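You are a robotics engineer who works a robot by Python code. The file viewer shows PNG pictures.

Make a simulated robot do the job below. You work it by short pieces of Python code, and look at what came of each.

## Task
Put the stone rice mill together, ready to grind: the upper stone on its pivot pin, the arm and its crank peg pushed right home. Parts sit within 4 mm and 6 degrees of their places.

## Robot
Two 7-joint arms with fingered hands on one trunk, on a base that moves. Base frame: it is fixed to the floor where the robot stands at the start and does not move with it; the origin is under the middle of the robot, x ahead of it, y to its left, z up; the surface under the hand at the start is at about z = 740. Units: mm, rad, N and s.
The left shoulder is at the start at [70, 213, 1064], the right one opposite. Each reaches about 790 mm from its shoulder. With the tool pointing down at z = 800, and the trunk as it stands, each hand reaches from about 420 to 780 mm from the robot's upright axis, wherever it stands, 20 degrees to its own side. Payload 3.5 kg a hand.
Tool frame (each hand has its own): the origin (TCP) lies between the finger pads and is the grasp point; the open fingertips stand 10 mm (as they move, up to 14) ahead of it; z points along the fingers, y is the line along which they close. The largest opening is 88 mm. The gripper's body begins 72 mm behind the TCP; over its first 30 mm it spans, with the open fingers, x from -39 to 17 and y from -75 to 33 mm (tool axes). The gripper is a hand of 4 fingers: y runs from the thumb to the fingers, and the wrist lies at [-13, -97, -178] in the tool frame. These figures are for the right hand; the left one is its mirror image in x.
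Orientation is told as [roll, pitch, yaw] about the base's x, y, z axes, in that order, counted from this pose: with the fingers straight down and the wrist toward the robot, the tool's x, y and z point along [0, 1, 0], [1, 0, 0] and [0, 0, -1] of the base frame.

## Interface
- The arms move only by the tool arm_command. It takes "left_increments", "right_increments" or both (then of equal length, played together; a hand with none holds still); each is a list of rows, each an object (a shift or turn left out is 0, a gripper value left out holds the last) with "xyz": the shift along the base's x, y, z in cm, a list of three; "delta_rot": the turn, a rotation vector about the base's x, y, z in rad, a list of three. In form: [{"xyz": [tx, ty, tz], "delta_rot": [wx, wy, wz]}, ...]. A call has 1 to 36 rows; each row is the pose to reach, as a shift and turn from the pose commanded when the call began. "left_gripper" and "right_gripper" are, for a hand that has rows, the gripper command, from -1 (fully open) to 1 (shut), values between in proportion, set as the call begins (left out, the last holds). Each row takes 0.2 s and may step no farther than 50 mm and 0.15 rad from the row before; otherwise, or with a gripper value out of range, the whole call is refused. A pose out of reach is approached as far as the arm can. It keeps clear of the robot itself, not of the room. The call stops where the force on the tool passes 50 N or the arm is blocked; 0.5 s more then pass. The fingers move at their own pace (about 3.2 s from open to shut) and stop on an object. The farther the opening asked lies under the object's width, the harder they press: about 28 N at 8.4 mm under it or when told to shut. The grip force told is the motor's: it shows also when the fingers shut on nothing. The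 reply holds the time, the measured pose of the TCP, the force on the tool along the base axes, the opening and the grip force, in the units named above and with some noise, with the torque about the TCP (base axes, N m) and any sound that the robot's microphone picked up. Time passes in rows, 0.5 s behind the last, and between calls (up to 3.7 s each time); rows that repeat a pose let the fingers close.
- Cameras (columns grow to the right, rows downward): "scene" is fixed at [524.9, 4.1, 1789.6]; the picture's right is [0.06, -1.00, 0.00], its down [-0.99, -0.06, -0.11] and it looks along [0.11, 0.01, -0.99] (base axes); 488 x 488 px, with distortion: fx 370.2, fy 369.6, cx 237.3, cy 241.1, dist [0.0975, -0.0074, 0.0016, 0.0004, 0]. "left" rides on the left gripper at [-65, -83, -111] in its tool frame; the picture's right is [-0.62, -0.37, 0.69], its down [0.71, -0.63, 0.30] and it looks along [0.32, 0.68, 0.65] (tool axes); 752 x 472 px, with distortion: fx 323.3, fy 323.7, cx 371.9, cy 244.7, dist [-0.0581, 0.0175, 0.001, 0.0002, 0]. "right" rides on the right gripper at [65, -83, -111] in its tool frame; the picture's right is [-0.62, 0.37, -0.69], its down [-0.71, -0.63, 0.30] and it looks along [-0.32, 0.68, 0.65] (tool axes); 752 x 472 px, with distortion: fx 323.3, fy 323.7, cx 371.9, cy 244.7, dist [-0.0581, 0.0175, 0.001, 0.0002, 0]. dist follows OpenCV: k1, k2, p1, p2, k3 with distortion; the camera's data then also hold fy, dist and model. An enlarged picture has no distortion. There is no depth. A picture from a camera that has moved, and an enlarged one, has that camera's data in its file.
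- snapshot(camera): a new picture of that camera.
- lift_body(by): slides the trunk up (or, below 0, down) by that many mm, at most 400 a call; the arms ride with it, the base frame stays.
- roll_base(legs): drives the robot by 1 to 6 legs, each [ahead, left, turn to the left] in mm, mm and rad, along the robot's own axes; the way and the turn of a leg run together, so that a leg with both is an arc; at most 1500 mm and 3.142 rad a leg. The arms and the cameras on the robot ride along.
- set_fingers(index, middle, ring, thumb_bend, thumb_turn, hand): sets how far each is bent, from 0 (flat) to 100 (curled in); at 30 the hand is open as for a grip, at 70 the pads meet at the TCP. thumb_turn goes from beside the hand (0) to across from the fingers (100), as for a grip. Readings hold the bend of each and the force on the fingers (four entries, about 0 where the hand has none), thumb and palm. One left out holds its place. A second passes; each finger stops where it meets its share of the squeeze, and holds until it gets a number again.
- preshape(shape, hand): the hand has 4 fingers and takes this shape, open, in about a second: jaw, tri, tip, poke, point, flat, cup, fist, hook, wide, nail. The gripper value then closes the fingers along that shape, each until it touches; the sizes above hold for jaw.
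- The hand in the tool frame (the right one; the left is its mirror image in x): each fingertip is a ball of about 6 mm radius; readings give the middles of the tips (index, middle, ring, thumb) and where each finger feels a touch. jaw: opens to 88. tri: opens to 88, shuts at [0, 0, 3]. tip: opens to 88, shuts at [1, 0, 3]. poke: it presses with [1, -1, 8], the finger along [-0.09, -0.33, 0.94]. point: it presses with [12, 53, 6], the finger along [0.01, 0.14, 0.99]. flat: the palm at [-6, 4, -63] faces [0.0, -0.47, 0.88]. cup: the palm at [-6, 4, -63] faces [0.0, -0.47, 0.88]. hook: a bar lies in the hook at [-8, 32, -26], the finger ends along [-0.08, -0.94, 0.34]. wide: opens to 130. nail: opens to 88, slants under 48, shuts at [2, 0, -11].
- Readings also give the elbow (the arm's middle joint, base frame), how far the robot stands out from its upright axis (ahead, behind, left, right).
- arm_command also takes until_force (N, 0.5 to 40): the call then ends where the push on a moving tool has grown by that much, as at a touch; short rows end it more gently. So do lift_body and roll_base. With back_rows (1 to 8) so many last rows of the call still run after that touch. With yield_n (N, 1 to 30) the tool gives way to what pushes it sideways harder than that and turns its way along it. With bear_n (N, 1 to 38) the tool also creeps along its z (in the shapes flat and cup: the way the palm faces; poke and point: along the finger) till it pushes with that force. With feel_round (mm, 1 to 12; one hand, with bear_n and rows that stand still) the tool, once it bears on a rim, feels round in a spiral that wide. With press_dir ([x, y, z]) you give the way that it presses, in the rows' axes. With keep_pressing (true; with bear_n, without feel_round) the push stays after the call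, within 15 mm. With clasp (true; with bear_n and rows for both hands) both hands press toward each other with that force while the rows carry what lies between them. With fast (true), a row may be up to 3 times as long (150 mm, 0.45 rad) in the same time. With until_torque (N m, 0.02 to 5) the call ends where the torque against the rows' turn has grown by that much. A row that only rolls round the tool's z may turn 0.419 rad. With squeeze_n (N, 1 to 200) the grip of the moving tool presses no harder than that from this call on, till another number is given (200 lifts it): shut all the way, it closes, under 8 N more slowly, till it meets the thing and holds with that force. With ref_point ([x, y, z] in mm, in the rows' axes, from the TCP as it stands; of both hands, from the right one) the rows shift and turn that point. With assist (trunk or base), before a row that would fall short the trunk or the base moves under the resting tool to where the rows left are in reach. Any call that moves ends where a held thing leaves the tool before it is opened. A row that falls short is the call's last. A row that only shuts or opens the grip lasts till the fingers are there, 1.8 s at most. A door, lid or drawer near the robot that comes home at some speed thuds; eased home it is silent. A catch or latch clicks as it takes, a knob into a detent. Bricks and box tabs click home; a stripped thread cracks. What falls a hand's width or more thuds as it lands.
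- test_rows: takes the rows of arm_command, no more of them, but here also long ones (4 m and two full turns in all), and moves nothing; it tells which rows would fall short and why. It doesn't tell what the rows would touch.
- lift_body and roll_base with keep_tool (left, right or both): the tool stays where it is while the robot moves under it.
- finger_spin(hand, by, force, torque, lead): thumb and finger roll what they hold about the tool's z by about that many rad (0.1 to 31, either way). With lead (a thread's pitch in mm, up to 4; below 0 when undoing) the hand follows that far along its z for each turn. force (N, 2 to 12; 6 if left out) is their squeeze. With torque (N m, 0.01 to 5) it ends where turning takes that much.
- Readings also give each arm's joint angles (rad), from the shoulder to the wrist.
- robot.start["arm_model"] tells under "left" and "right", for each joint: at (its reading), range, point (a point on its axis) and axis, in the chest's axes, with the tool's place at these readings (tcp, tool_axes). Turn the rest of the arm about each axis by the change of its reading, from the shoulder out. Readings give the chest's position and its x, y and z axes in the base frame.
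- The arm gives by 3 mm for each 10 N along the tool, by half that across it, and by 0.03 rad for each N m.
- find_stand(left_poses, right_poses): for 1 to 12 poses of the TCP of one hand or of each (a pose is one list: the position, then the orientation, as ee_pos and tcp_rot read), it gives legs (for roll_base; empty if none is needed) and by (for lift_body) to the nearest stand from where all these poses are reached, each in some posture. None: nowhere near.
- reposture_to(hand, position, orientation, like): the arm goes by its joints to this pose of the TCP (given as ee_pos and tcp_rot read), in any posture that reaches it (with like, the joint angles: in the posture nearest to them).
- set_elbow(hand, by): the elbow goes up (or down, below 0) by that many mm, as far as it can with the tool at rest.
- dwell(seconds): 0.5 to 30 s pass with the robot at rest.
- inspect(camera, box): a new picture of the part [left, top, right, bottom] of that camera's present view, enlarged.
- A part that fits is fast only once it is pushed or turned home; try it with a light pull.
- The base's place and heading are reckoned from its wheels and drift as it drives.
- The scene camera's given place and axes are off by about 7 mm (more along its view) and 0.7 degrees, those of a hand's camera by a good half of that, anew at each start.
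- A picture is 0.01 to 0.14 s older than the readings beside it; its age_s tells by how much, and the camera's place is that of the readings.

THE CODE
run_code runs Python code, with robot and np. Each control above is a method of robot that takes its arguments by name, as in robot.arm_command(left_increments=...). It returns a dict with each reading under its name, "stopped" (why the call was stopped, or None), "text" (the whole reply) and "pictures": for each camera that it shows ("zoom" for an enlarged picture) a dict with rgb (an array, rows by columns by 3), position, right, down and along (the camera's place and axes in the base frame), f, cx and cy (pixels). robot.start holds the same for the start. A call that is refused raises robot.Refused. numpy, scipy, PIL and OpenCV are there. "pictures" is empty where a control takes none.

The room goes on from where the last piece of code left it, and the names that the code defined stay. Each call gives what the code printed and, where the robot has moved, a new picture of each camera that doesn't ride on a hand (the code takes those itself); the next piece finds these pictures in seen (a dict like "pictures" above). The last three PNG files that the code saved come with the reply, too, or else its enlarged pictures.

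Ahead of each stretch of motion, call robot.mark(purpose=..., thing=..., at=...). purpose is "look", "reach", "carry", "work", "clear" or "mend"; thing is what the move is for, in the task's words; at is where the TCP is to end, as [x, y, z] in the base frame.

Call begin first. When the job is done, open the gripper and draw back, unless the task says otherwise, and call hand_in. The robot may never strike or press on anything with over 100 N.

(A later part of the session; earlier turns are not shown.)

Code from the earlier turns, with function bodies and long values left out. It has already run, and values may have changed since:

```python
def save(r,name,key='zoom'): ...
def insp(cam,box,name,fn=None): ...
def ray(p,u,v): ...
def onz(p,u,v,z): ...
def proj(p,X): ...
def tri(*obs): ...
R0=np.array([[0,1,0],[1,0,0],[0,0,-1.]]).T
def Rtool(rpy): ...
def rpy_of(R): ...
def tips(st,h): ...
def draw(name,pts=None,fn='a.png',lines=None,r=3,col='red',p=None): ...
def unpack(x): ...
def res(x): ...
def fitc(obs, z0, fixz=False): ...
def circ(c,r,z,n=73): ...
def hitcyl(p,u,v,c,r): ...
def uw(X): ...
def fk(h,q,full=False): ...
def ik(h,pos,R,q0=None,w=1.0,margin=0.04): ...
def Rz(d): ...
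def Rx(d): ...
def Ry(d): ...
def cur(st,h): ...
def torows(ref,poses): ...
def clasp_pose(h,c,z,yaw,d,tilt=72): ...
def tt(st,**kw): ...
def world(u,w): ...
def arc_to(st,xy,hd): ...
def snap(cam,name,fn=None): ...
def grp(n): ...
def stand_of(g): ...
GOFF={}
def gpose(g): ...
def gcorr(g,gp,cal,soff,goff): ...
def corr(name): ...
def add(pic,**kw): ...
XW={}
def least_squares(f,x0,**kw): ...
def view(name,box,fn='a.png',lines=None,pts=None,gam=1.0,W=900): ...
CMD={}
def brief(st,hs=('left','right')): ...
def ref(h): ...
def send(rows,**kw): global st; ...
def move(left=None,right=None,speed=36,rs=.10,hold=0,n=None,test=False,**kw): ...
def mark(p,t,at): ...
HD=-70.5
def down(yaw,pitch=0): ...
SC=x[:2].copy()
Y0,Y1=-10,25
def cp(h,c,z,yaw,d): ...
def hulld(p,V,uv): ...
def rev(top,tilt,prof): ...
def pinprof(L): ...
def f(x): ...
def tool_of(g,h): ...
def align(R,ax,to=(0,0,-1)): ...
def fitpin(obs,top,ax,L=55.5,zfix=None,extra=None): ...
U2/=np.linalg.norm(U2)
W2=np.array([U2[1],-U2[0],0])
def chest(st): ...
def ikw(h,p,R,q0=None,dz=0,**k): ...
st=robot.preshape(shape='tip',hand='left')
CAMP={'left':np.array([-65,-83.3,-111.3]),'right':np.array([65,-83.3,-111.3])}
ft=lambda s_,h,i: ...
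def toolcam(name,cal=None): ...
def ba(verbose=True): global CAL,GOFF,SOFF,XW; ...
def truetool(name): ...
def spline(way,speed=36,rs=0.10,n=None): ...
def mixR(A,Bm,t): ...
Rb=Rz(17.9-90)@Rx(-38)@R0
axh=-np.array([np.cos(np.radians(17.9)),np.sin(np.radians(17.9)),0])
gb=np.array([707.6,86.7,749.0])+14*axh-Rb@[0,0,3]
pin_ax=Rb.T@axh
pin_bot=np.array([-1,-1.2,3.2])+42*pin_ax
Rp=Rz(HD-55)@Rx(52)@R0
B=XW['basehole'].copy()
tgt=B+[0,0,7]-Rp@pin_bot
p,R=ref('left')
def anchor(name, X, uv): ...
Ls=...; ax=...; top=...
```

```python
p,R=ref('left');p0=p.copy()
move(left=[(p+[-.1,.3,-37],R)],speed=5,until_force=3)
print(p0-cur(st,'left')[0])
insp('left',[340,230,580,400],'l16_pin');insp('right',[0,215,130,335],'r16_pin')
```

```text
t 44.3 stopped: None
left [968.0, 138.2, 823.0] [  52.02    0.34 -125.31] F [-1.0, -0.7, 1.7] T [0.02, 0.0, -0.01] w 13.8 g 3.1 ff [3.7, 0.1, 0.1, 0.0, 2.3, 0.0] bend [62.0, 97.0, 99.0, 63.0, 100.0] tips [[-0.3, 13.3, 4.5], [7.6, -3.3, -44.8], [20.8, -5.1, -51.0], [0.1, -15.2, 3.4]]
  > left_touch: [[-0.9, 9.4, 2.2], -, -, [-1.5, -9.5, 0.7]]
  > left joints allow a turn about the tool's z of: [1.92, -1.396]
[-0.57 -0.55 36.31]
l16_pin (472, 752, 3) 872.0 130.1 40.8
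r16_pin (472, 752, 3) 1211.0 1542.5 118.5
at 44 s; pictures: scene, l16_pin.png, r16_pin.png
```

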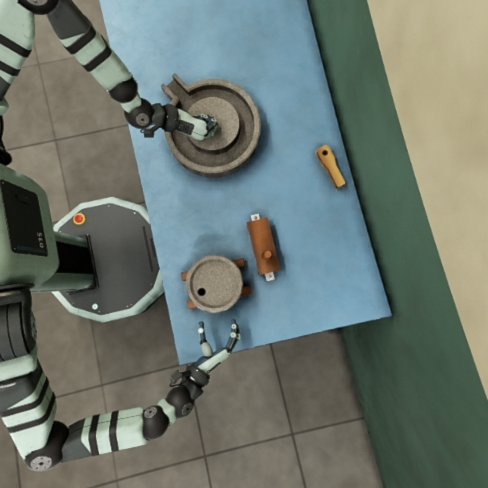

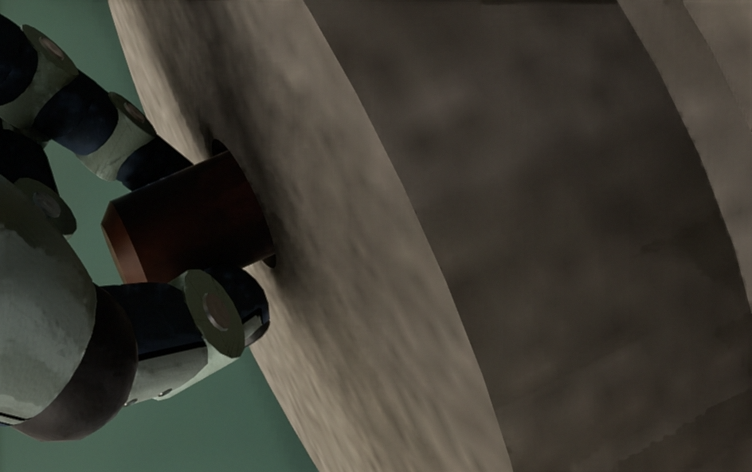

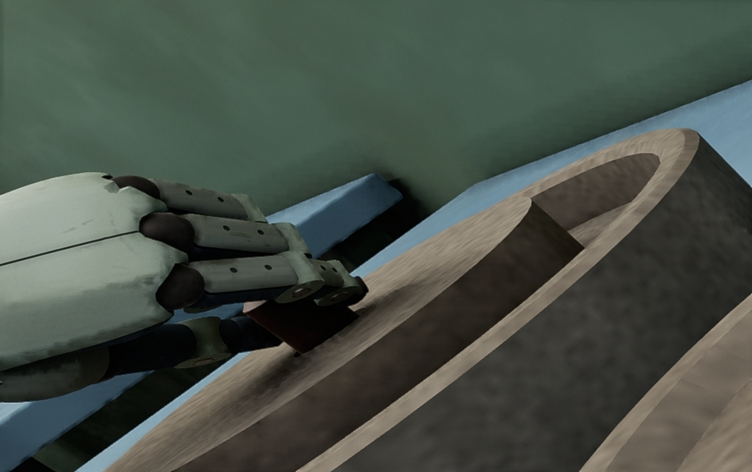

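```python
pinTCP=ref('left')
p,R=ref('left')
mark('clear','pivot pin',p+[0,0,40])
send({'left':[(p,R)]},left_gripper=0.0,squeeze_n=200)
ZC=799
q=cp('left',SC,ZC+8,Y0,108)
mark('reach','upper stone',cp('left',SC,ZC,Y0,71)[0])
move(left=[(p+[0,0,34]-12*R[:,2],R),((p+q[0])/2*[1,1,0]+[0,0,880],mixR(R,q[1],.55)),q],rs=.13,left_gripper=-0.6)
st=robot.preshape(shape='jaw',hand='left');brief(st)
st17=st
snap('left','L17');insp('left',[390,170,720,472],'l17_stone');insp('right',[0,215,130,335],'r17_pin')
```

```text
t 45.9 stopped: None
left [968.3, 138.6, 822.5] [  52.02    0.34 -125.31] F [0.6, -0.1, -0.9] T [-0.01, 0.01, -0.02] w 43.9 g 0.1 ff [0.1, 0.1, 0.0, 0.0, 0.0, 0.1] bend [49.0, 93.0, 95.0, 50.0, 100.0] tips [[-0.2, 28.5, 3.6], [7.7, -2.7, -40.1], [20.8, -6.2, -46.6], [-0.2, -29.7, 3.5]]
  > left_mean force: [-0.22, -0.17, 0.45]
  > right_mean force: [0.07, -0.18, 0.28]
  > left joints allow a turn about the tool's z of: [1.92, -1.396]
t 51.0 stopped: None
left [642.0, 91.6, 805.9] [-74.77   0.   -80.62] F [-0.7, 0.2, 0.7] T [-0.02, 0.0, -0.02] w 70.7 g 0.2 ff [0.1, 0.0, 0.0, 0.0, 0.0, 0.1] bend [38.0, 93.0, 95.0, 37.0, 100.0] tips [[-0.3, 41.3, 3.0], [7.7, -2.7, -40.1], [20.8, -6.2, -46.6], [-0.1, -41.6, 2.3]]
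  > left joints allow a turn about the tool's z of: [1.222, -2.967]
t 51.9 stopped: None
left [642.1, 91.7, 805.9] [-74.71   0.   -80.62] F [0.4, 0.3, -0.6] T [0.05, 0.01, 0.02] w 80.4 g 0.1 ff [0.0, 0.1, 0.0, 0.0, 0.1, 0.0] bend [30.0, 36.0, 37.0, 34.0, 98.0] tips [[-5.1, 48.1, 2.0], [8.9, 42.7, 3.5], [23.2, 42.2, 2.0], [-0.5, -50.0, 0.2]]
right [430.3, 56.3, 807.0] [ 74.89   0.23 -80.44] F [0.7, 0.4, 0.2] T [0.03, -0.04, 0.02] w 70.1 g 0.0 ff [0.1, 0.0, 0.1, 0.0, 0.0, 0.1] bend [38.0, 38.0, 38.0, 38.0, 98.0] tips [[5.1, 40.8, 2.2], [-9.3, 40.7, 3.5], [-23.1, 42.5, 0.2], [0.4, -42.0, 2.3]]
l17_stone (472, 752, 3) 482.4 137.3 117.3
r17_pin (472, 752, 3) 1211.0 1542.5 118.5
at 52 s; pictures: scene, L17.png, l17_stone.png, r17_pin.png
```

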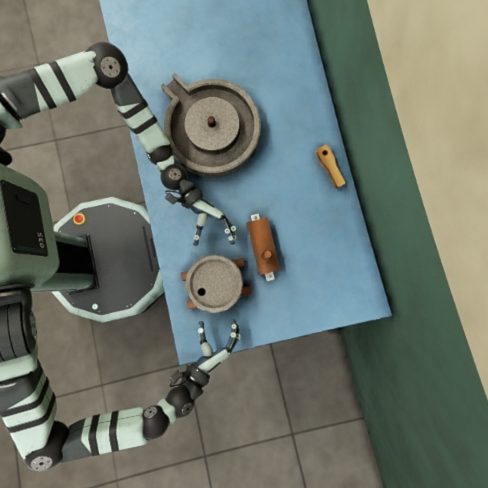

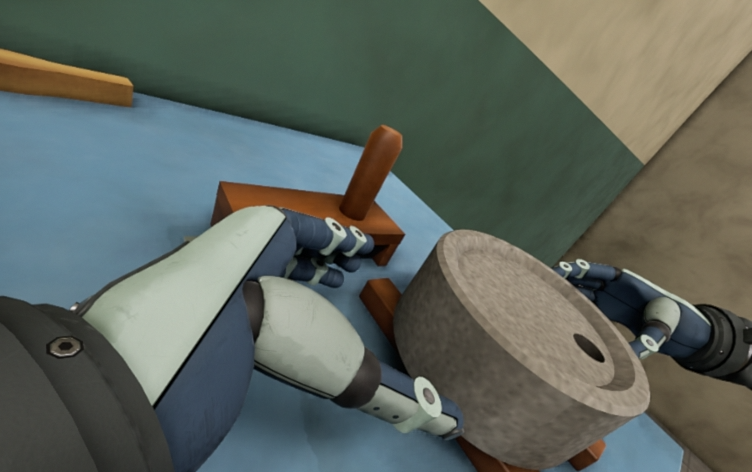

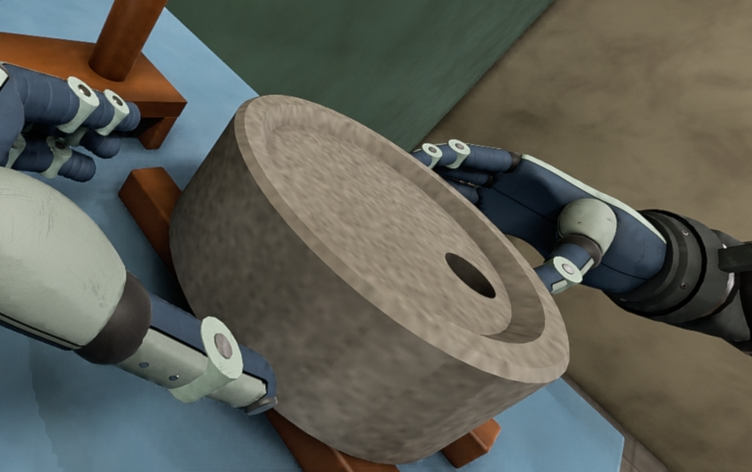

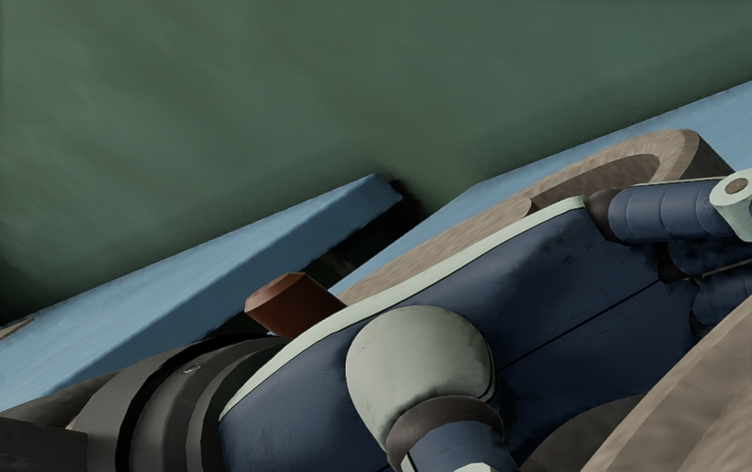

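```python
add('l17_stone',feed=(470,275),rNL=(186,102));add('L17',rFR=(221,182))
ba(False)
def stone_model(x):
    Ls,Rm=rev(x[:3],x[3:5],[(64,0),(72,0),(75,3),(75,60),(72,63)]);return Ls,Rm
def fitstone(obs,x0,tilt_w=1,extra=None):
    cps={n:corr(n) for n in obs}
    def f(x):
        V=np.vstack(stone_model(x)[0]);return np.concatenate([hulld(cps[n],V,np.array(obs[n],float)) for n in obs]+[x[3:5]*tilt_w]+([extra(x)] if extra else []))
    s=least_squares(f,x0);print('rms',np.sqrt(np.mean(s.fun**2)),s.x);return s.x
xs=fitstone({'l17_stone':[(275,95),(235,115),(200,167),(169,240),(345,117),(480,208),(569,350),(547,386),(490,419),(390,464),(290,421)],
 'r3_stone':[(141,320),(157,356),(250,416),(350,461),(480,407),(618,200),(580,104),(495,19),(340,76),(200,205)],
 's_stone':[(64,242),(404,242),(233,71),(233,414)]},np.r_[SC,821,0,0],tilt_w=10)
SC=xs[:2].copy();B=XW['basehole'].copy();print(B,XW['feed'],np.degrees(np.arctan2(*(SC-XW['feed'][:2])[::-1])))
view('l17_stone',[0,0,752,472],lines=stone_model(xs)[0],pts=tips(st,'right'));view('r3_stone',[0,0,752,472],lines=stone_model(xs)[0],fn='b.png')
print(truetool('l17_stone')[0],ref('left')[0],truetool('r3_stone')[0],ref('right')[0])
M_=(SC+B[:2])/2+25*W2[:2]
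for Y1 in (15,25,35):
    print(Y1,tt(st,**{h:[cp(h,SC,ZC,Y0,68),cp(h,SC,ZC+90,Y0,68),cp(h,M_,ZC+95,(Y0+Y1)/2,68),cp(h,B,ZC+90,Y1,68),cp(h,B,ZC+45,Y1,68),cp(h,B,ZC+60,Y1,100)] for h in('left','right')}))
```

```text
cost 38.29996686978155 {'s': array([-4.68,  1.1 , -7.58,  0.25, -0.97, -0.27]), 'l': array([-4.16, -5.65, -1.74,  0.03,  0.25, -0.33]), 'r': array([ 0.18, -2.34,  0.  ,  0.29, -0.07, -0.17])} {2: array([0., 0., 0.]), 0: array([22.58, -0.89,  2.97]), 1: array([19.68,  3.8 ,  2.88])}
rms 1.7633540466806312 [533.26  74.54 821.37  -0.08  -0.01]
[969.34 137.5  807.77] [507.38 105.15 814.71] -49.786215867607815
[643.4   91.5  806.39] [640.37  91.18 807.  ] [429.56  55.67 806.08] [430.29  56.02 807.13]
15 every row is in reach
25 every row is in reach
35 right hand would fall short: row 5, 6 (row 5: the arm is stretched; short by 12.0 mm and 0.0 rad; the last pose is in reach with the trunk moved by -50.0 mm; with assist the robot looks for a place from which the rows are in reach
at 52 s; pictures: scene, a.png, b.png
```

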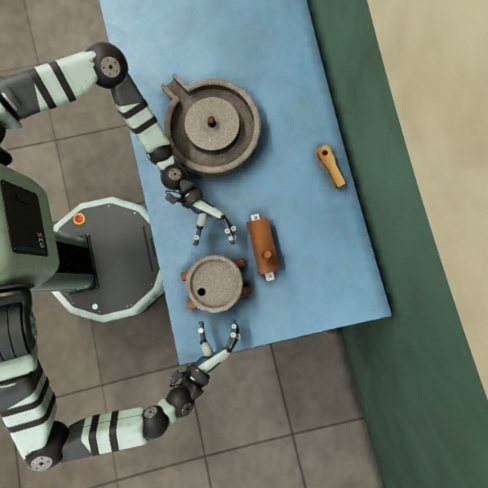

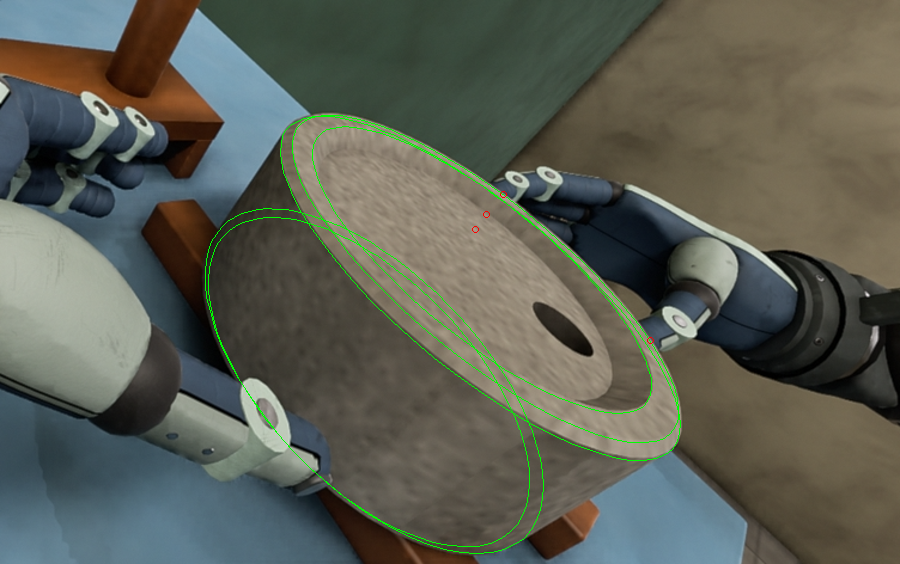

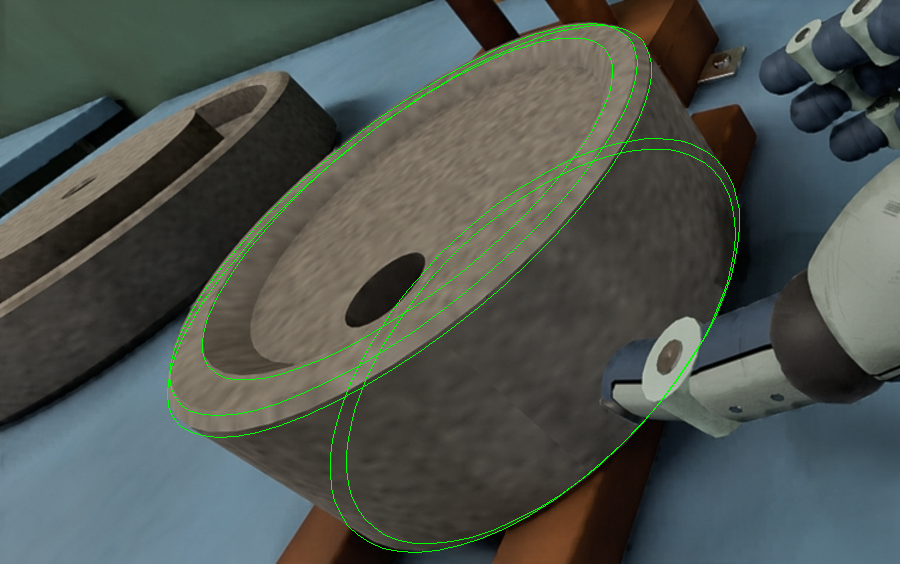

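```python
TILT=80;Y1=22
mark('reach','upper stone',cp('left',SC,ZC,Y0,71)[0])
cL=SC-[2,0];cR=SC+[.5,0]
move(left=[cp('left',cL,ZC,Y0,73)],right=[cp('right',cR,ZC,Y0,73)],speed=10,left_gripper=-0.6)
rp=np.r_[SC,ZC]-ref('right')[0]
send({h:[ref(h)]*6 for h in('left','right')},clasp=True,bear_n=30,ref_point=[float(v) for v in rp])
snap('left','L18');snap('right','R18')
```

```text
t 54.1 stopped: None
left [605.4, 87.6, 799.7] [-79.93   0.17 -80.39] F [0.4, 0.3, 0.1] T [0.01, 0.0, -0.02] w 70.4 g 0.0 ff [0.2, 0.0, 0.0, 0.0, 0.6, 0.1] bend [38.0, 38.0, 38.0, 39.0, 98.0] tips [[-5.1, 41.6, 3.8], [8.4, 42.3, 3.1], [23.0, 42.3, -0.2], [-0.6, -41.5, 1.8]]
right [461.4, 64.3, 798.7] [ 79.53   0.34 -80.27] F [-0.7, 0.0, -0.6] T [0.0, 0.0, 0.01] w 70.1 g 0.0 ff [0.0, 0.1, 0.0, 0.0, 0.1, 0.1] bend [38.0, 38.0, 38.0, 38.0, 98.0] tips [[5.1, 40.8, 2.2], [-9.3, 40.7, 3.5], [-23.1, 42.5, 0.2], [0.4, -42.0, 2.3]]
  > left_touch: [-, -, -, [-0.7, -39.8, 7.6]]
  > left joints allow a turn about the tool's z of: [1.047, -2.618]
  > right joints allow a turn about the tool's z of: [0.698, -0.349]
t 55.8 stopped: None
left [596.8, 81.8, 798.4] [-79.53   0.34 -80.27] F [26.3, 4.4, 3.6] T [0.13, 0.03, -0.38] w 73.2 g 5.2 ff [7.5, 2.9, 0.2, 0.1, 15.9, 0.1] bend [37.0, 37.0, 43.0, 35.0, 99.0] tips [[-4.5, 43.6, 1.5], [9.6, 42.9, 3.3], [23.1, 36.3, 0.5], [2.5, -51.3, 1.6]]
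right [469.0, 61.7, 802.8] [ 79.3    0.23 -80.1 ] F [-29.8, -3.9, 2.6] T [0.11, 0.06, 0.6] w 72.1 g 4.9 ff [6.4, 2.6, 0.0, 0.0, 21.1, 0.1] bend [36.0, 37.0, 42.0, 37.0, 100.0] tips [[3.7, 43.6, 3.3], [-10.0, 41.8, 3.7], [-22.4, 37.6, -0.2], [-3.5, -46.5, 0.5]]
  > left_mean force: [19.18, 3.9, 1.65]
  > left_touch: [[-3.8, 40.5, 5.0], [8.0, 41.7, 8.0], -, [1.3, -48.5, 4.0]]
  > right_mean force: [-20.47, -3.74, 1.8]
  > right_touch: [[5.4, 41.0, 5.8], [-7.2, 41.3, 9.4], -, [-1.6, -44.7, 3.5]]
  > left joints allow a turn about the tool's z of: [1.047, -2.618]
  > right joints allow a turn about the tool's z of: [0.698, -0.349]
at 56 s; pictures: scene, L18.png, R18.png
```

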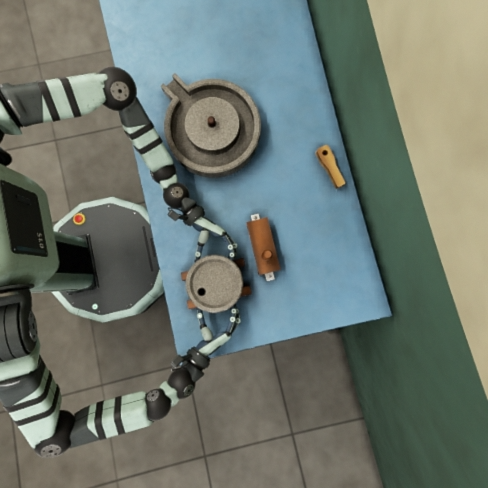

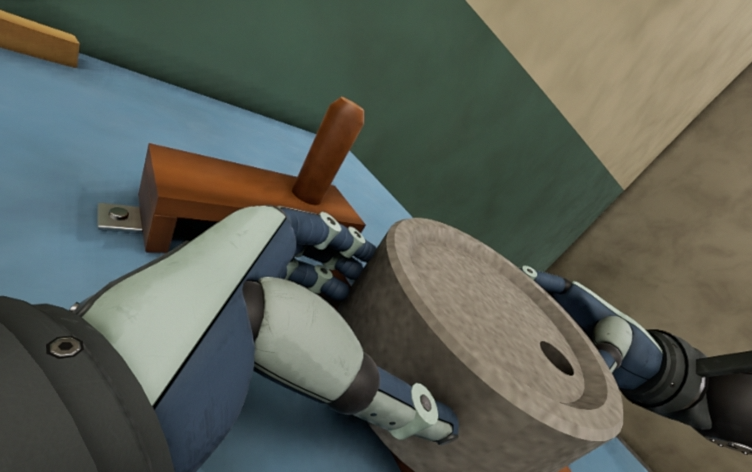

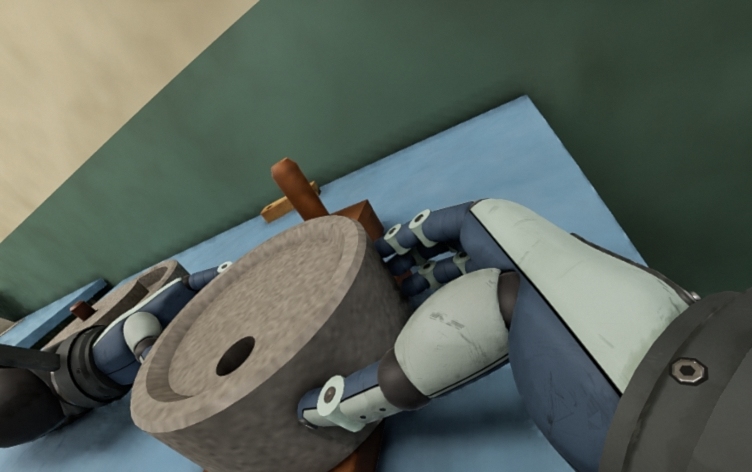

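```python
def crows(c,rows,bear=35,**kw):
    # rows: (shift mm, rotvec) of the stone's middle c
    global st
    R_=[{'xyz':[float(v)/10 for v in s_],'delta_rot':[float(v) for v in r_]} for s_,r_ in rows]
    st=robot.arm_command(left_increments=R_,right_increments=R_,clasp=True,bear_n=bear,ref_point=[float(v) for v in np.array(c)-cur(st,'right')[0]],**kw)
    CMD['left']=CMD['right']=None;brief(st)
Z3=np.zeros(3)
mark('carry','upper stone',cp('right',B,ZC+50,Y1,66)[0])
crows(np.r_[SC,ZC],[([0,0,z],Z3) for z in (0,2,5,8,10,10,10)])
snap('left','L19');snap('right','R19')
```

```text
t 57.5 stopped: None
left [596.3, 81.2, 804.0] [-78.84   0.86 -79.87] F [31.0, 5.1, -4.4] T [0.31, -0.12, -0.35] w 73.1 g 5.5 ff [8.9, 3.5, 1.1, 0.0, 17.8, 0.0] bend [37.0, 37.0, 43.0, 35.0, 100.0] tips [[-1.3, 43.1, 1.5], [9.6, 42.9, 3.3], [23.1, 36.3, 0.5], [7.0, -51.4, 0.1]]
right [471.9, 60.3, 808.2] [ 78.72   0.86 -80.44] F [-34.7, -6.4, -2.8] T [0.2, 0.31, 0.61] w 73.2 g 5.0 ff [7.1, 4.5, 0.5, 0.1, 23.2, 0.1] bend [36.0, 37.0, 42.0, 36.0, 100.0] tips [[1.8, 44.3, 3.7], [-10.3, 42.5, 1.6], [-22.4, 37.6, -0.2], [-9.3, -48.1, 0.1]]
  > left_mean force: [30.81, 4.76, -4.19]
  > left_touch: [[-3.3, 41.6, 5.6], [8.8, 42.6, 8.2], [21.9, 34.0, 4.9], [6.3, -49.8, 0.7]]
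  > right_mean force: [-34.83, -5.5, -3.12]
  > right_touch: [[3.1, 42.3, 6.6], [-8.1, 42.8, 9.3], [-21.6, 34.7, 3.8], [-9.3, -47.6, 2.8]]
  > left joints allow a turn about the tool's z of: [1.047, -2.618]
  > right joints allow a turn about the tool's z of: [0.524, -0.349]
at 57 s; pictures: scene, L19.png, R19.png
```

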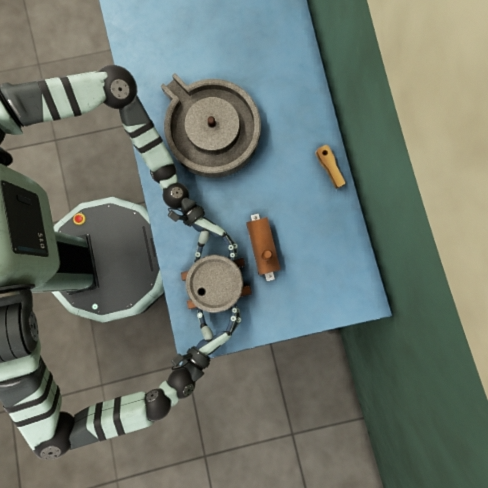

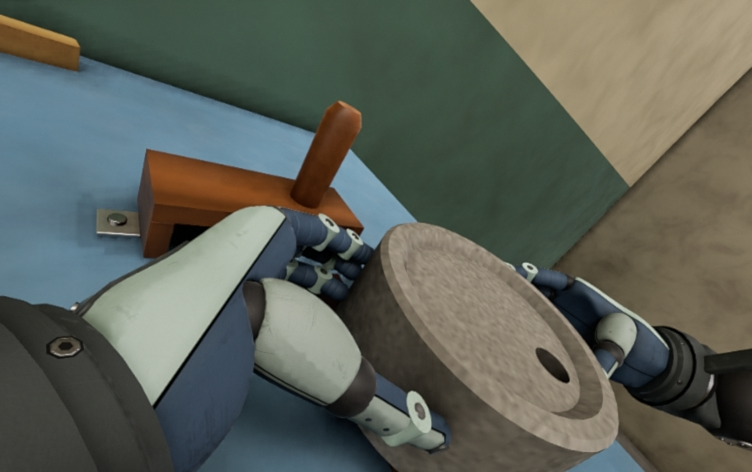

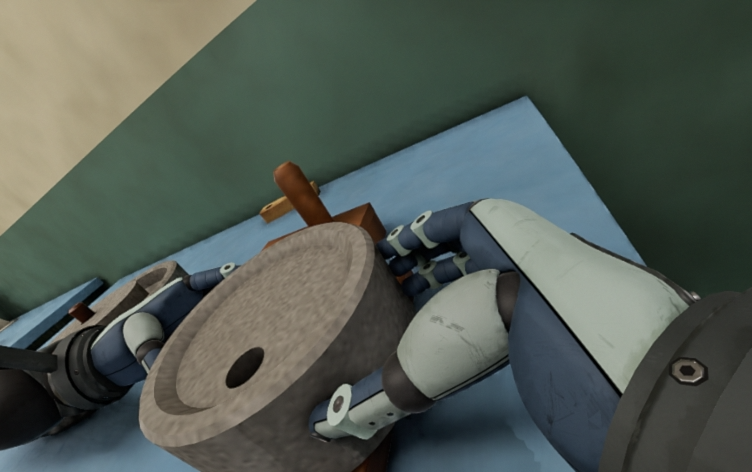

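```python
PALM={'right':np.array([-6,4,-63.]),'left':np.array([6,4,-63.])}
PITCH=10
def palm_pose(h,c,z,yaw,d,toe=3,pitch=None):
    s=1 if h=='left' else -1;pitch=PITCH if pitch is None else pitch
    Z=Rz(HD+yaw+s*toe);R=Z@Ry(pitch)@Rz(s*28.1)@Rx(-s*90)@R0
    return np.r_[np.array(c)[:2],z]+Z@[0,s*d,0]-R@PALM[h],R
Y0=-15;ZP=800
for h in('left','right'):
    p,R=palm_pose(h,SC,ZP,Y0,75);print(h,Rz(-HD-Y0)@R@[0,-.47,.88],Rz(-HD-Y0)@R@[0,.88,.47],Rz(-HD-Y0)@(p-np.r_[SC,0]),Rz(-HD-Y0)@(p+R@CAMP[h]-np.r_[SC,0]))
mark('reach','upper stone',palm_pose('left',SC,ZP,Y0,75)[0])
crows(np.r_[SC,ZC],[([0,0,z],Z3) for z in (-3,-6,-8)],bear=8)
CMD['left']=CMD['right']=None
move(**{h:[cp(h,SC,ZC+3,-10,84),palm_pose(h,SC,ZP+28,Y0,168,pitch=3)] for h in('left','right')},speed=16)
for Y1 in (15,22,30):
    print(Y1,tt(st,**{h:[palm_pose(h,SC,ZP,Y0,70),palm_pose(h,SC,ZP+90,Y0,70),palm_pose(h,M_,ZP+95,(Y0+Y1)/2,70),palm_pose(h,B,ZP+90,Y1,70),palm_pose(h,B,ZP+45,Y1,70),palm_pose(h,B,ZP+60,Y1,100)] for h in('left','right')}))
```

```text
left [ 0.05 -1.    0.  ] [ 0.98  0.05 -0.17] [ 25.84  18.92 801.37] [-89.8   71.89 887.24]
right [0.05 1.   0.  ] [ 0.98 -0.05 -0.17] [ 25.84 -18.92 801.37] [-89.8  -71.89 887.24]
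t 58.6 stopped: None
left [598.0, 83.8, 800.8] [-79.58   0.23 -80.1 ] F [11.8, -1.1, 0.0] T [-0.01, -0.01, -0.19] w 73.3 g 4.6 ff [4.9, 2.3, 0.1, 0.1, 8.9, 0.1] bend [37.0, 37.0, 43.0, 35.0, 100.0] tips [[-3.8, 44.4, 2.1], [9.0, 43.1, 3.1], [23.1, 36.3, 0.5], [4.7, -48.5, 1.0]]
right [468.9, 62.1, 802.8] [ 79.35   0.17 -80.16] F [-13.0, -3.3, 3.0] T [-0.04, 0.03, 0.32] w 72.9 g 5.2 ff [3.1, 1.7, 0.0, 0.0, 11.1, 0.1] bend [36.0, 37.0, 42.0, 37.0, 100.0] tips [[4.7, 43.9, 2.9], [-8.6, 42.7, 2.6], [-22.4, 37.6, -0.2], [-3.6, -46.1, 1.6]]
  > left_touch: [[-5.0, 40.9, 5.4], [7.4, 40.6, 7.8], -, [3.6, -46.3, 3.6]]
  > right_touch: [[5.2, 42.3, 6.0], [-7.4, 42.5, 9.4], -, [-3.0, -43.1, 4.8]]
  > left joints allow a turn about the tool's z of: [1.047, -2.618]
  > right joints allow a turn about the tool's z of: [0.698, -0.349]
t 59.9 stopped: stopped in row 5 (right hand): the held thing left the tool; the commanded pose is now the measured one
left [626.5, 86.7, 807.7] [-82.45  -0.06 -75.97] F [0.3, -0.6, -0.6] T [0.01, 0.01, -0.01] w 68.3 g 0.1 ff [0.1, 0.1, 0.0, 0.0, 0.0, 0.0] bend [38.0, 38.0, 38.0, 40.0, 99.0] tips [[-4.6, 41.0, 2.8], [9.2, 40.9, 2.7], [23.7, 42.0, -0.5], [0.0, -40.1, 2.2]]
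right [437.4, 58.3, 807.9] [ 83.59  -0.11 -89.38] F [-0.4, -0.1, -0.2] T [0.0, 0.0, 0.02] w 69.6 g 0.0 ff [0.0, 0.0, 0.0, 0.0, 0.0, 0.0] bend [38.0, 38.0, 38.0, 39.0, 98.0] tips [[5.1, 41.0, 2.8], [-9.2, 41.1, 3.3], [-22.8, 42.3, -0.1], [0.3, -41.8, 2.3]]
  > left joints allow a turn about the tool's z of: [1.047, -2.967]
  > right joints allow a turn about the tool's z of: [1.047, -0.698]
  > stopped in row 5 (right hand): the held thing left the tool; the commanded pose is now the measured one
15 right hand would fall short: row 3, 4, 5, 6 (row 3: joint 1, 2 at its end (1 is at the shoulder); short by 189.0 mm and 0.209 rad; the last pose is in reach with the trunk moved by -50.0 mm; with assist the robot looks for a place
22 right hand would fall short: row 3, 4, 5, 6 (row 3: joint 1, 2 at its end (1 is at the shoulder); short by 190.0 mm and 0.262 rad; the last pose is in reach with the trunk moved by -50.0 mm; with assist the robot looks for a place
30 right hand would fall short: row 3, 4, 5, 6 (row 3: joint 1, 2 at its end (1 is at the shoulder); short by 192.0 mm and 0.314 rad; another posture of the arm reaches the last pose; with assist the robot looks for a place from whic
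at 60 s; pictures: scene
```

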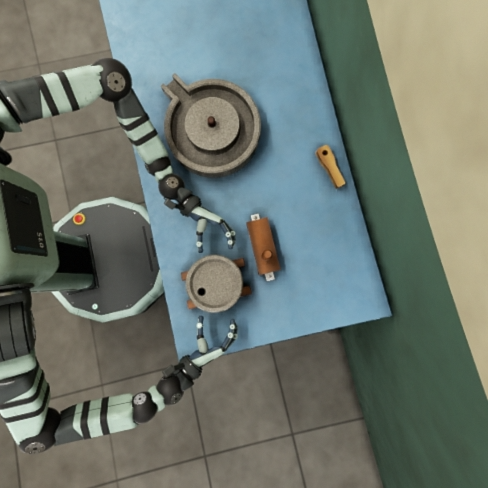

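```python
print(st['right_joint angles'],st['left_joint angles'],st['right_elbow'],st['left_elbow'],st['chest position'])
def carry_path(Y0,Y1,out,pitch,zc=95,N=14):
    kw={}
    for h in('left','right'):
        L=[palm_pose(h,SC,ZP+28,Y0,168,pitch=pitch*.5),palm_pose(h,SC,ZP,Y0,70,pitch=pitch),palm_pose(h,SC,ZP+50,Y0,70,pitch=pitch)]
        for t in np.linspace(0,1,N):
            c=SC*(1-t)+B[:2]*t+4*t*(1-t)*out*W2[:2];L.append(palm_pose(h,c,ZP+zc,Y0+(Y1-Y0)*t,70,pitch=pitch))
        L+=[palm_pose(h,B,ZP+45,Y1,70,pitch=pitch),palm_pose(h,B,ZP+55,Y1,120,pitch=pitch)];kw[h]=L
    return kw
for a in [(-15,22,25,10),(-15,22,90,10),(-15,10,60,10),(-5,22,60,10),(-15,22,60,20),(-25,10,60,15),(-15,35,90,15)]:
    t=robot.test_rows(**{h+'_increments':torows(cur(st,h),L) for h,L in carry_path(*a).items()})['text']
    print(a,[l[:330] for l in t.split('\n') if 'fingertips' not in l])
```

```text
[2.684, 2.272, 0.262, 1.805, 0.382, -0.443, -0.892] [1.314, 0.36, 0.909, 1.628, -0.705, 0.244, -0.344] [166.2, 423.9, 884.1] [971.4, 356.5, 975.0] [578.5, 581.0, 1064.5]
(-15, 22, 25, 10) ['right hand would fall short: row 6, 7, 8, 9, 10, 11, 12, 13, 14, 15, 16, 17, 18, 19 (row 6: joint 1, 2 at its end (1 is at the shoulder); short by 34.0 mm and 0.052 rad; the last pose is in reach with the trunk moved by -50.0 mm; with assist the robot looks for a place from which the rows are in reach)']
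(-15, 22, 90, 10) ['right hand would fall short: row 5, 6, 7, 8, 9, 10, 11, 12, 13, 14, 15, 16, 17, 18, 19 (row 5: joint 1, 2 at its end (1 is at the shoulder); short by 18.0 mm and 0.017 rad; the last pose is in reach with the trunk moved by -50.0 mm; with assist the robot looks for a place from which the rows are in reach)']
(-15, 10, 60, 10) ['right hand would fall short: row 5, 6, 7, 8, 9, 10, 11, 12, 13, 14, 15, 16, 17, 18, 19 (row 5: joint 1, 2 at its end (1 is at the shoulder); short by 9.0 mm and 0.0 rad; the last pose is in reach with the trunk moved by -100.0 mm; with assist the robot looks for a place from which the rows are in reach)']
(-5, 22, 60, 10) ['right hand would fall short: row 5, 6, 7, 8, 9, 10, 11, 12, 13, 14, 15, 16, 17, 18, 19 (row 5: joint 1 at its end (1 is at the shoulder); short by 18.0 mm and 0.017 rad; the last pose is in reach with the trunk moved by -50.0 mm; with assist the robot looks for a place from which the rows are in reach)']
(-15, 22, 60, 20) ['right hand would fall short: row 5, 6, 7, 8, 9, 10, 11, 12, 13, 14, 15, 16, 17, 18, 19 (row 5: joint 1 at its end (1 is at the shoulder); short by 31.0 mm and 0.035 rad; another posture of the arm reaches the last pose; with assist the robot looks for a place from which the rows are in reach)']
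(-25, 10, 60, 15) ['right hand would fall short: row 5, 6, 7, 8, 9, 10, 11, 12, 13, 14, 15, 16, 17, 18, 19 (row 5: joint 1, 2 at its end (1 is at the shoulder); short by 22.0 mm and 0.017 rad; the last pose is in reach with the trunk moved by -50.0 mm; with assist the robot looks for a place from which the rows are in reach)']
(-15, 35, 90, 15) ['right hand would fall short: row 5, 6, 7, 8, 9, 10, 11, 12, 13, 14, 15, 16, 17, 18, 19 (row 5: joint 1 at its end (1 is at the shoulder); short by 27.0 mm and 0.035 rad; another posture of the arm reaches the last pose; with assist the robot looks for a place from which the rows are in reach)']
at 60 s; pictures: scene
```

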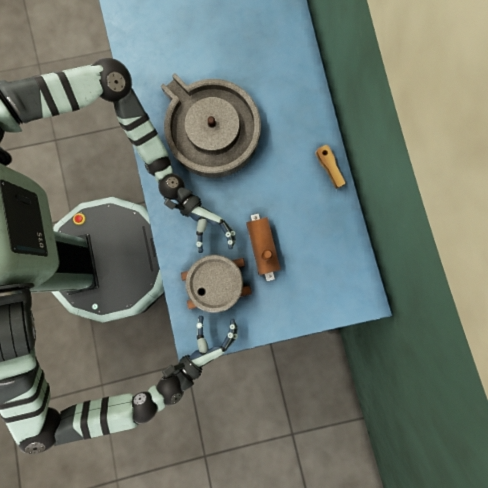

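```python
RB=np.array(st['chest position'])*[1,1,0]
def virt(dth,c0=None):
    c0=np.r_[SC,0] if c0 is None else c0
    nb=B*[1,1,0]-Rz(dth)@(c0-RB)
    return nb,(lambda q:(RB+Rz(-dth)@(np.array(q[0])-nb),Rz(-dth)@q[1]))
def tuw(X): d=np.array(X)[:3]-XW['rFL'];return np.array([d@U2+341,d@W2+272.5])
PEG=XW['pegtop']
for dth in (30,38,46):
    nb,f=virt(dth);print(dth,'stand',tuw(nb))
    for dh in (0,15):
        phi=-49.5+dth+dh;e=Rz(phi)@[1,0,0];Ri=Rz(phi-90)@R0;Rg=Rz(-57.9)@R0;a=np.array([893,-214,751.])
        L=[palm_pose('right',SC,ZP+130,Y0,140)]+[f(q) for q in [(a+[0,0,130]-100*W2,Rg),(a+[0,0,50],Rg),(a,Rg),(a+[0,0,110],Rg),(B+170*e+[0,0,40],Ri),(B+110*e+[0,0,40],Ri),(B+110*e+[0,0,110],Ri),(PEG+[0,0,50],Rz(-90)@R0),(PEG+[0,0,-20],Rz(-90)@R0),(PEG+[0,0,80],Rz(-90)@R0),(B+140*e+[0,0,160],Rz(-55)@R0),(B+140*e+[0,0,100],Rz(-55)@R0)]]
        print('  ',dh,tt(st,right=L,left=[palm_pose('left',SC,ZP+50,Y0+dh,130)]*len(L)))
for dz in (0,):
  for dh in (0,15,25):
    kw={h:[palm_pose(h,SC,ZP+28,Y0,168,pitch=5),palm_pose(h,SC,ZP,Y0,70),palm_pose(h,SC,ZP+50,Y0+dh/2,70),palm_pose(h,SC,ZP+100,Y0+dh,70)]+[palm_pose(h,SC+d,ZP+80,Y0+dh,70) for d in([20,0],[0,20],[-20,0],[0,-20])]+[palm_pose(h,SC,ZP+45,Y0+dh,70)] for h in('left','right')}
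    print(dh,tt(st,**kw))
```

```text
30 stand [ 583.87 -265.17]
   0 every row is in reach
   15 every row is in reach
38 stand [ 513.77 -254.28]
   0 right hand would fall short: row 9, 10, 11, 12 (row 9: joint 1, 5 at its end (1 is at the shoulder); short by 150.0 mm and 0.07 rad; another posture of the arm reaches the last pose; with assist the robot looks for a place from wh
   15 every row is in reach
46 stand [ 445.87 -233.75]
   0 right hand would fall short: row 9, 10, 11, 12 (row 9: joint 1, 4, 5 at its end (1 is at the shoulder); short by 154.0 mm and 0.017 rad; another posture of the arm reaches the last pose; with assist the robot looks for a place fro
   15 right hand would fall short: row 9, 10, 11, 12 (row 9: joint 1, 4, 5 at its end (1 is at the shoulder); short by 165.0 mm and 0.07 rad; another posture of the arm reaches the last pose; with assist the robot looks for a place from
0 every row is in reach
15 every row is in reach
25 right hand would fall short: row 5, 8 (row 5: joint 1 at its end (1 is at the shoulder); short by 19.0 mm and 0.0 rad; another posture of the arm reaches the last pose; with assist the robot looks for a place from which the rows a
at 60 s; pictures: scene
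```

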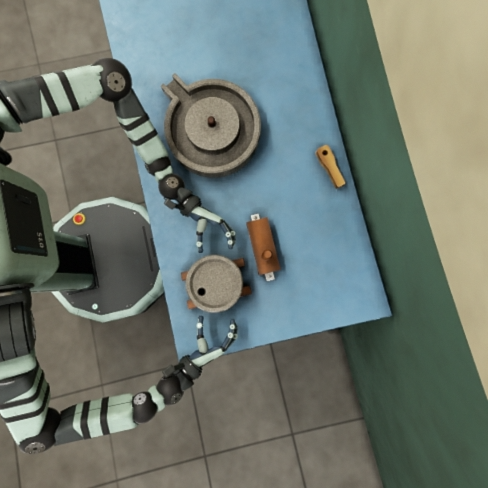

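```python
robot.preshape(shape='cup',hand='left');st=robot.preshape(shape='cup',hand='right');brief(st)
snap('left','L20');insp('scene',[160,185,260,285],'s_l20');insp('scene',[160,295,260,395],'s_r20')
```

```text
t 61.7 stopped: None
left [626.6, 86.5, 807.8] [-82.45  -0.11 -75.97] F [0.3, 0.2, 0.4] T [-0.02, 0.0, 0.01] w 58.5 g 0.0 ff [0.1, 0.1, 0.1, 0.1, 0.0, 0.0] bend [0.0, 0.0, 0.0, 34.0, 25.0] tips [[-15.8, 82.7, -24.7], [7.7, 92.6, -21.0], [32.3, 84.7, -23.3], [-45.1, 33.9, -29.2]]
right [437.6, 58.4, 807.9] [ 83.59  -0.11 -89.32] F [0.2, 0.0, -0.2] T [0.0, 0.01, 0.03] w 57.0 g 0.1 ff [0.0, 0.1, 0.0, 0.0, 0.0, 0.0] bend [0.0, 0.0, 0.0, 34.0, 29.0] tips [[16.3, 79.7, -19.8], [-7.9, 90.3, -19.2], [-32.0, 82.8, -20.9], [47.6, 30.4, -26.3]]
s_l20 (488, 488, 3) 1807.2 376.4 273.8
s_r20 (488, 488, 3) 1817.3 377.0 -259.1
at 62 s; pictures: scene, L20.png, s_l20.png, s_r20.png
```

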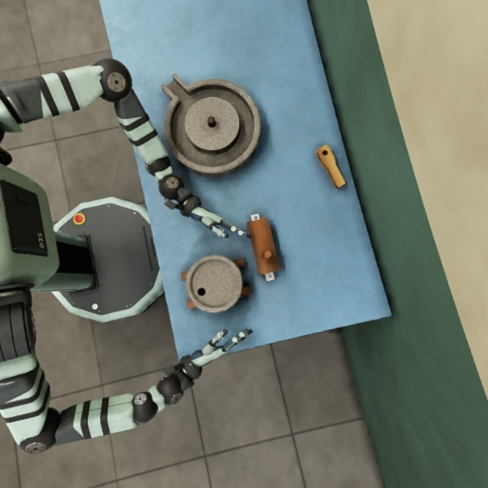

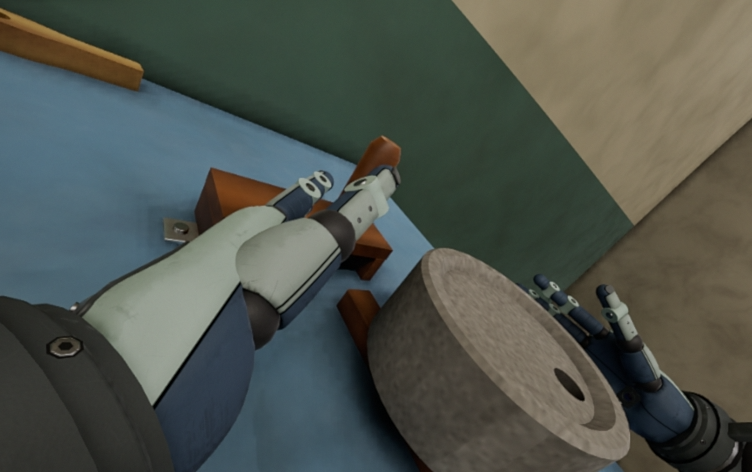

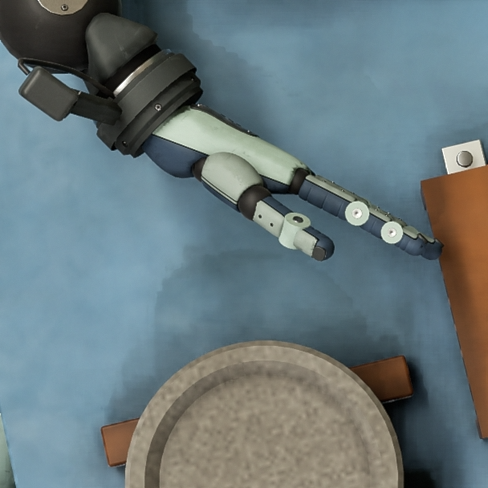

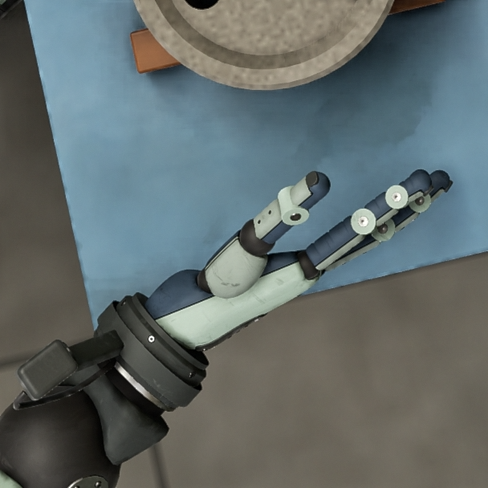

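```python
PITCH=6;ZP=801
CMD['left']=CMD['right']=None
rows=move(**{h:[palm_pose(h,SC,ZP,Y0,88)] for h in('left','right')},speed=14,rs=.07,test=True)
print([ (tuw(p+R@[32,85,-23]).round().tolist(),round((p+R@[32,85,-23])[2])) for p,R in rows['left']])
mark('reach','upper stone',palm_pose('left',SC,ZP,Y0,75)[0])
send(rows,left_gripper=-0.7,right_gripper=-0.7,until_force=10)
insp('scene',[150,218,280,348],'s_21');snap('left','L21');snap('right','R21');print(st['right_elbow'],st['right_joint angles'])
```

```text
9 every row is in reach
left fingertips at the last pose, as now bent (base frame): [[635.0, -3.0, 814.0], [637.0, -10.0, 789.0], [634.0, 1.0, 766.0], [612.0, 37.0, 848.0]]
right fingertips at the last pose, as now bent (base frame): [[449.0, -16.0, 813.0], [445.0, -24.0, 788.0], [446.0, -13.0, 765.0], [466.0, 28.0, 850.0]]
[([304.0, 259.0], 779), ([299.0, 259.0], 777), ([294.0, 259.0], 775), ([289.0, 259.0], 774), ([283.0, 259.0], 772), ([278.0, 258.0], 770), ([272.0, 257.0], 768), ([267.0, 256.0], 766), ([265.0, 256.0], 766)]
t 65.0 stopped: None
left [567.7, 51.9, 804.2] [-86.92   5.16 -54.49] F [-0.1, 0.2, -0.1] T [0.02, -0.02, -0.01] w 55.0 g 0.1 ff [0.0, 0.0, 0.0, 0.0, 0.0, 0.0] bend [0.0, 0.0, 0.0, 77.0, 25.0] tips [[-15.9, 79.9, -19.0], [8.2, 89.7, -15.8], [31.1, 81.0, -18.8], [-44.2, 34.2, -30.5]]
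right [502.2, 46.8, 803.4] [  87.32    5.21 -116.88] F [0.3, -0.8, -0.3] T [0.02, 0.01, 0.02] w 53.9 g 0.0 ff [0.1, 0.1, 0.0, 0.0, 0.1, 0.0] bend [2.0, 1.0, 2.0, 75.0, 25.0] tips [[16.3, 77.1, -17.1], [-8.2, 88.8, -15.1], [-31.0, 78.3, -15.4], [44.7, 34.8, -28.8]]
  > left joints allow a turn about the tool's z of: [1.047, -2.618]
  > right joints allow a turn about the tool's z of: [1.047, -1.222]
s_21 (488, 488, 3) 1395.1 327.1 87.8
[215.7, 453.2, 834.9] [2.73, 2.506, -0.101, 2.1, -0.187, 0.19, -1.007]
at 65 s; pictures: scene, s_21.png, L21.png, R21.png
```

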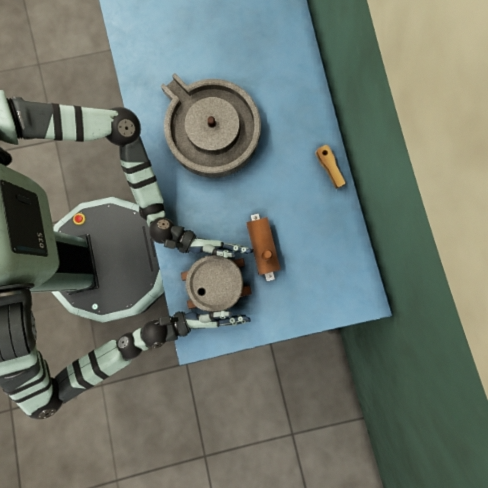

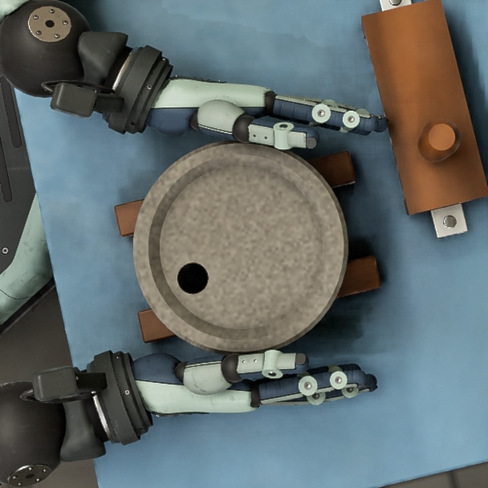

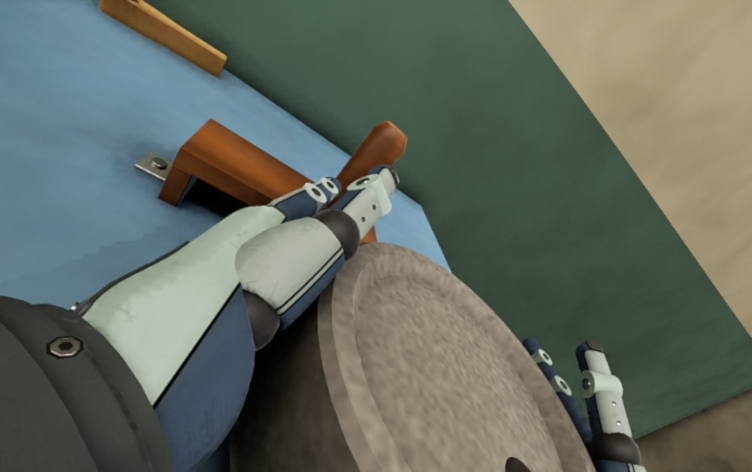

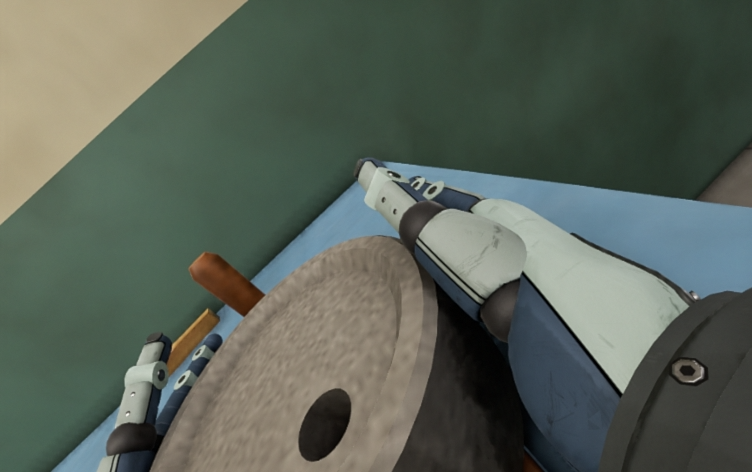

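```python
for h in('left','right'): st=robot.set_fingers(index=23,middle=27,ring=26,thumb_turn=0,hand=h)
brief(st)
move(left=[palm_pose('left',SC-[1,0],ZP,Y0,77)],right=[palm_pose('right',SC,ZP,Y0,77)],speed=6,until_force=12)
crows(np.r_[SC,ZP],[(Z3,Z3)]*6,bear=34)
insp('scene',[150,218,280,348],'s_22');snap('left','L22');snap('right','R22')
```

```text
t 67.6 stopped: None
left [568.0, 52.2, 804.1] [-86.92   5.16 -54.49] F [-0.1, -0.9, 0.2] T [-0.02, -0.02, 0.01] w 47.3 g 0.1 ff [0.0, 0.0, 0.0, 0.0, 0.0, 0.1] bend [25.0, 27.0, 26.0, 35.0, 14.0] tips [[-5.8, 54.5, 0.0], [9.0, 54.0, 4.2], [23.5, 55.2, -1.9], [-50.2, 39.0, -42.2]]
right [502.4, 47.1, 803.3] [  87.32    5.27 -116.77] F [0.0, -0.2, 0.1] T [0.03, 0.0, 0.01] w 46.2 g 0.1 ff [0.1, 0.0, 0.0, 0.0, 0.1, 0.0] bend [23.0, 27.0, 14.0, 35.0, 14.0] tips [[6.4, 58.1, -2.0], [-8.9, 55.0, 3.1], [-24.0, 65.8, -4.6], [48.2, 39.7, -40.1]]
  > left_mean force: [0.1, 0.11, 0.22]
  > right_mean force: [-0.13, -0.01, 0.01]
t 68.7 stopped: None
left [559.5, 49.8, 803.5] [-87.26   5.39 -54.32] F [5.4, 2.3, 0.6] T [0.04, 0.04, -0.15] w 49.3 g 3.0 ff [0.1, 0.0, 0.0, 0.0, 5.4, 0.1] bend [24.0, 27.0, 26.0, 35.0, 0.0] tips [[-5.8, 54.5, 0.0], [9.0, 54.0, 4.2], [23.5, 55.2, -1.9], [-49.7, 41.8, -45.0]]
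right [509.8, 48.2, 804.3] [  87.43    5.27 -116.65] F [-5.2, -0.4, 1.0] T [0.03, -0.1, 0.17] w 46.3 g 2.5 ff [0.1, 0.0, 0.0, 0.0, 5.1, 0.1] bend [23.0, 27.0, 15.0, 35.0, 13.0] tips [[6.4, 58.1, -2.0], [-9.1, 54.8, 2.7], [-24.0, 65.8, -4.6], [48.2, 39.7, -40.1]]
  > left_touch: [-, -, -, [-15.6, -6.2, -63.0]]
  > right_touch: [-, -, -, [15.8, -8.1, -60.1]]
  > left joints allow a turn about the tool's z of: [1.047, -4.189]
  > right joints allow a turn about the tool's z of: [0.873, -1.222]
t 70.4 stopped: None
left [553.6, 50.3, 807.8] [-87.2    5.61 -54.95] F [30.8, 8.7, 10.0] T [0.3, 0.01, -1.04] w 50.2 g 16.4 ff [0.0, 0.1, 0.0, 0.0, 32.0, 0.1] bend [21.0, 27.0, 26.0, 35.0, 2.0] tips [[-6.4, 59.5, -2.4], [9.0, 54.0, 4.2], [23.5, 55.2, -1.9], [-51.7, 41.7, -47.2]]
right [517.2, 49.7, 807.8] [  87.78    5.44 -115.68] F [-32.6, 1.5, 5.0] T [0.15, -0.26, 1.24] w 48.8 g 16.1 ff [0.0, 0.0, 0.0, 0.1, 32.3, 0.0] bend [23.0, 27.0, 26.0, 34.0, 0.0] tips [[6.4, 58.1, -2.0], [-9.1, 54.8, 2.7], [-23.6, 54.9, -1.9], [48.9, 41.6, -45.0]]
  > left_mean force: [25.62, 7.06, 7.62]
  > left_touch: [-, -, -, [-11.2, -11.4, -68.1]]
  > right_mean force: [-27.24, 0.85, 2.7]
  > right_touch: [-, -, -, [13.1, -13.1, -66.7]]
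  > left joints allow a turn about the tool's z of: [1.047, -2.443]
  > right joints allow a turn about the tool's z of: [0.698, -1.047]
s_22 (488, 488, 3) 1395.1 327.1 87.8
at 70 s; pictures: scene, s_22.png, L22.png, R22.png
```

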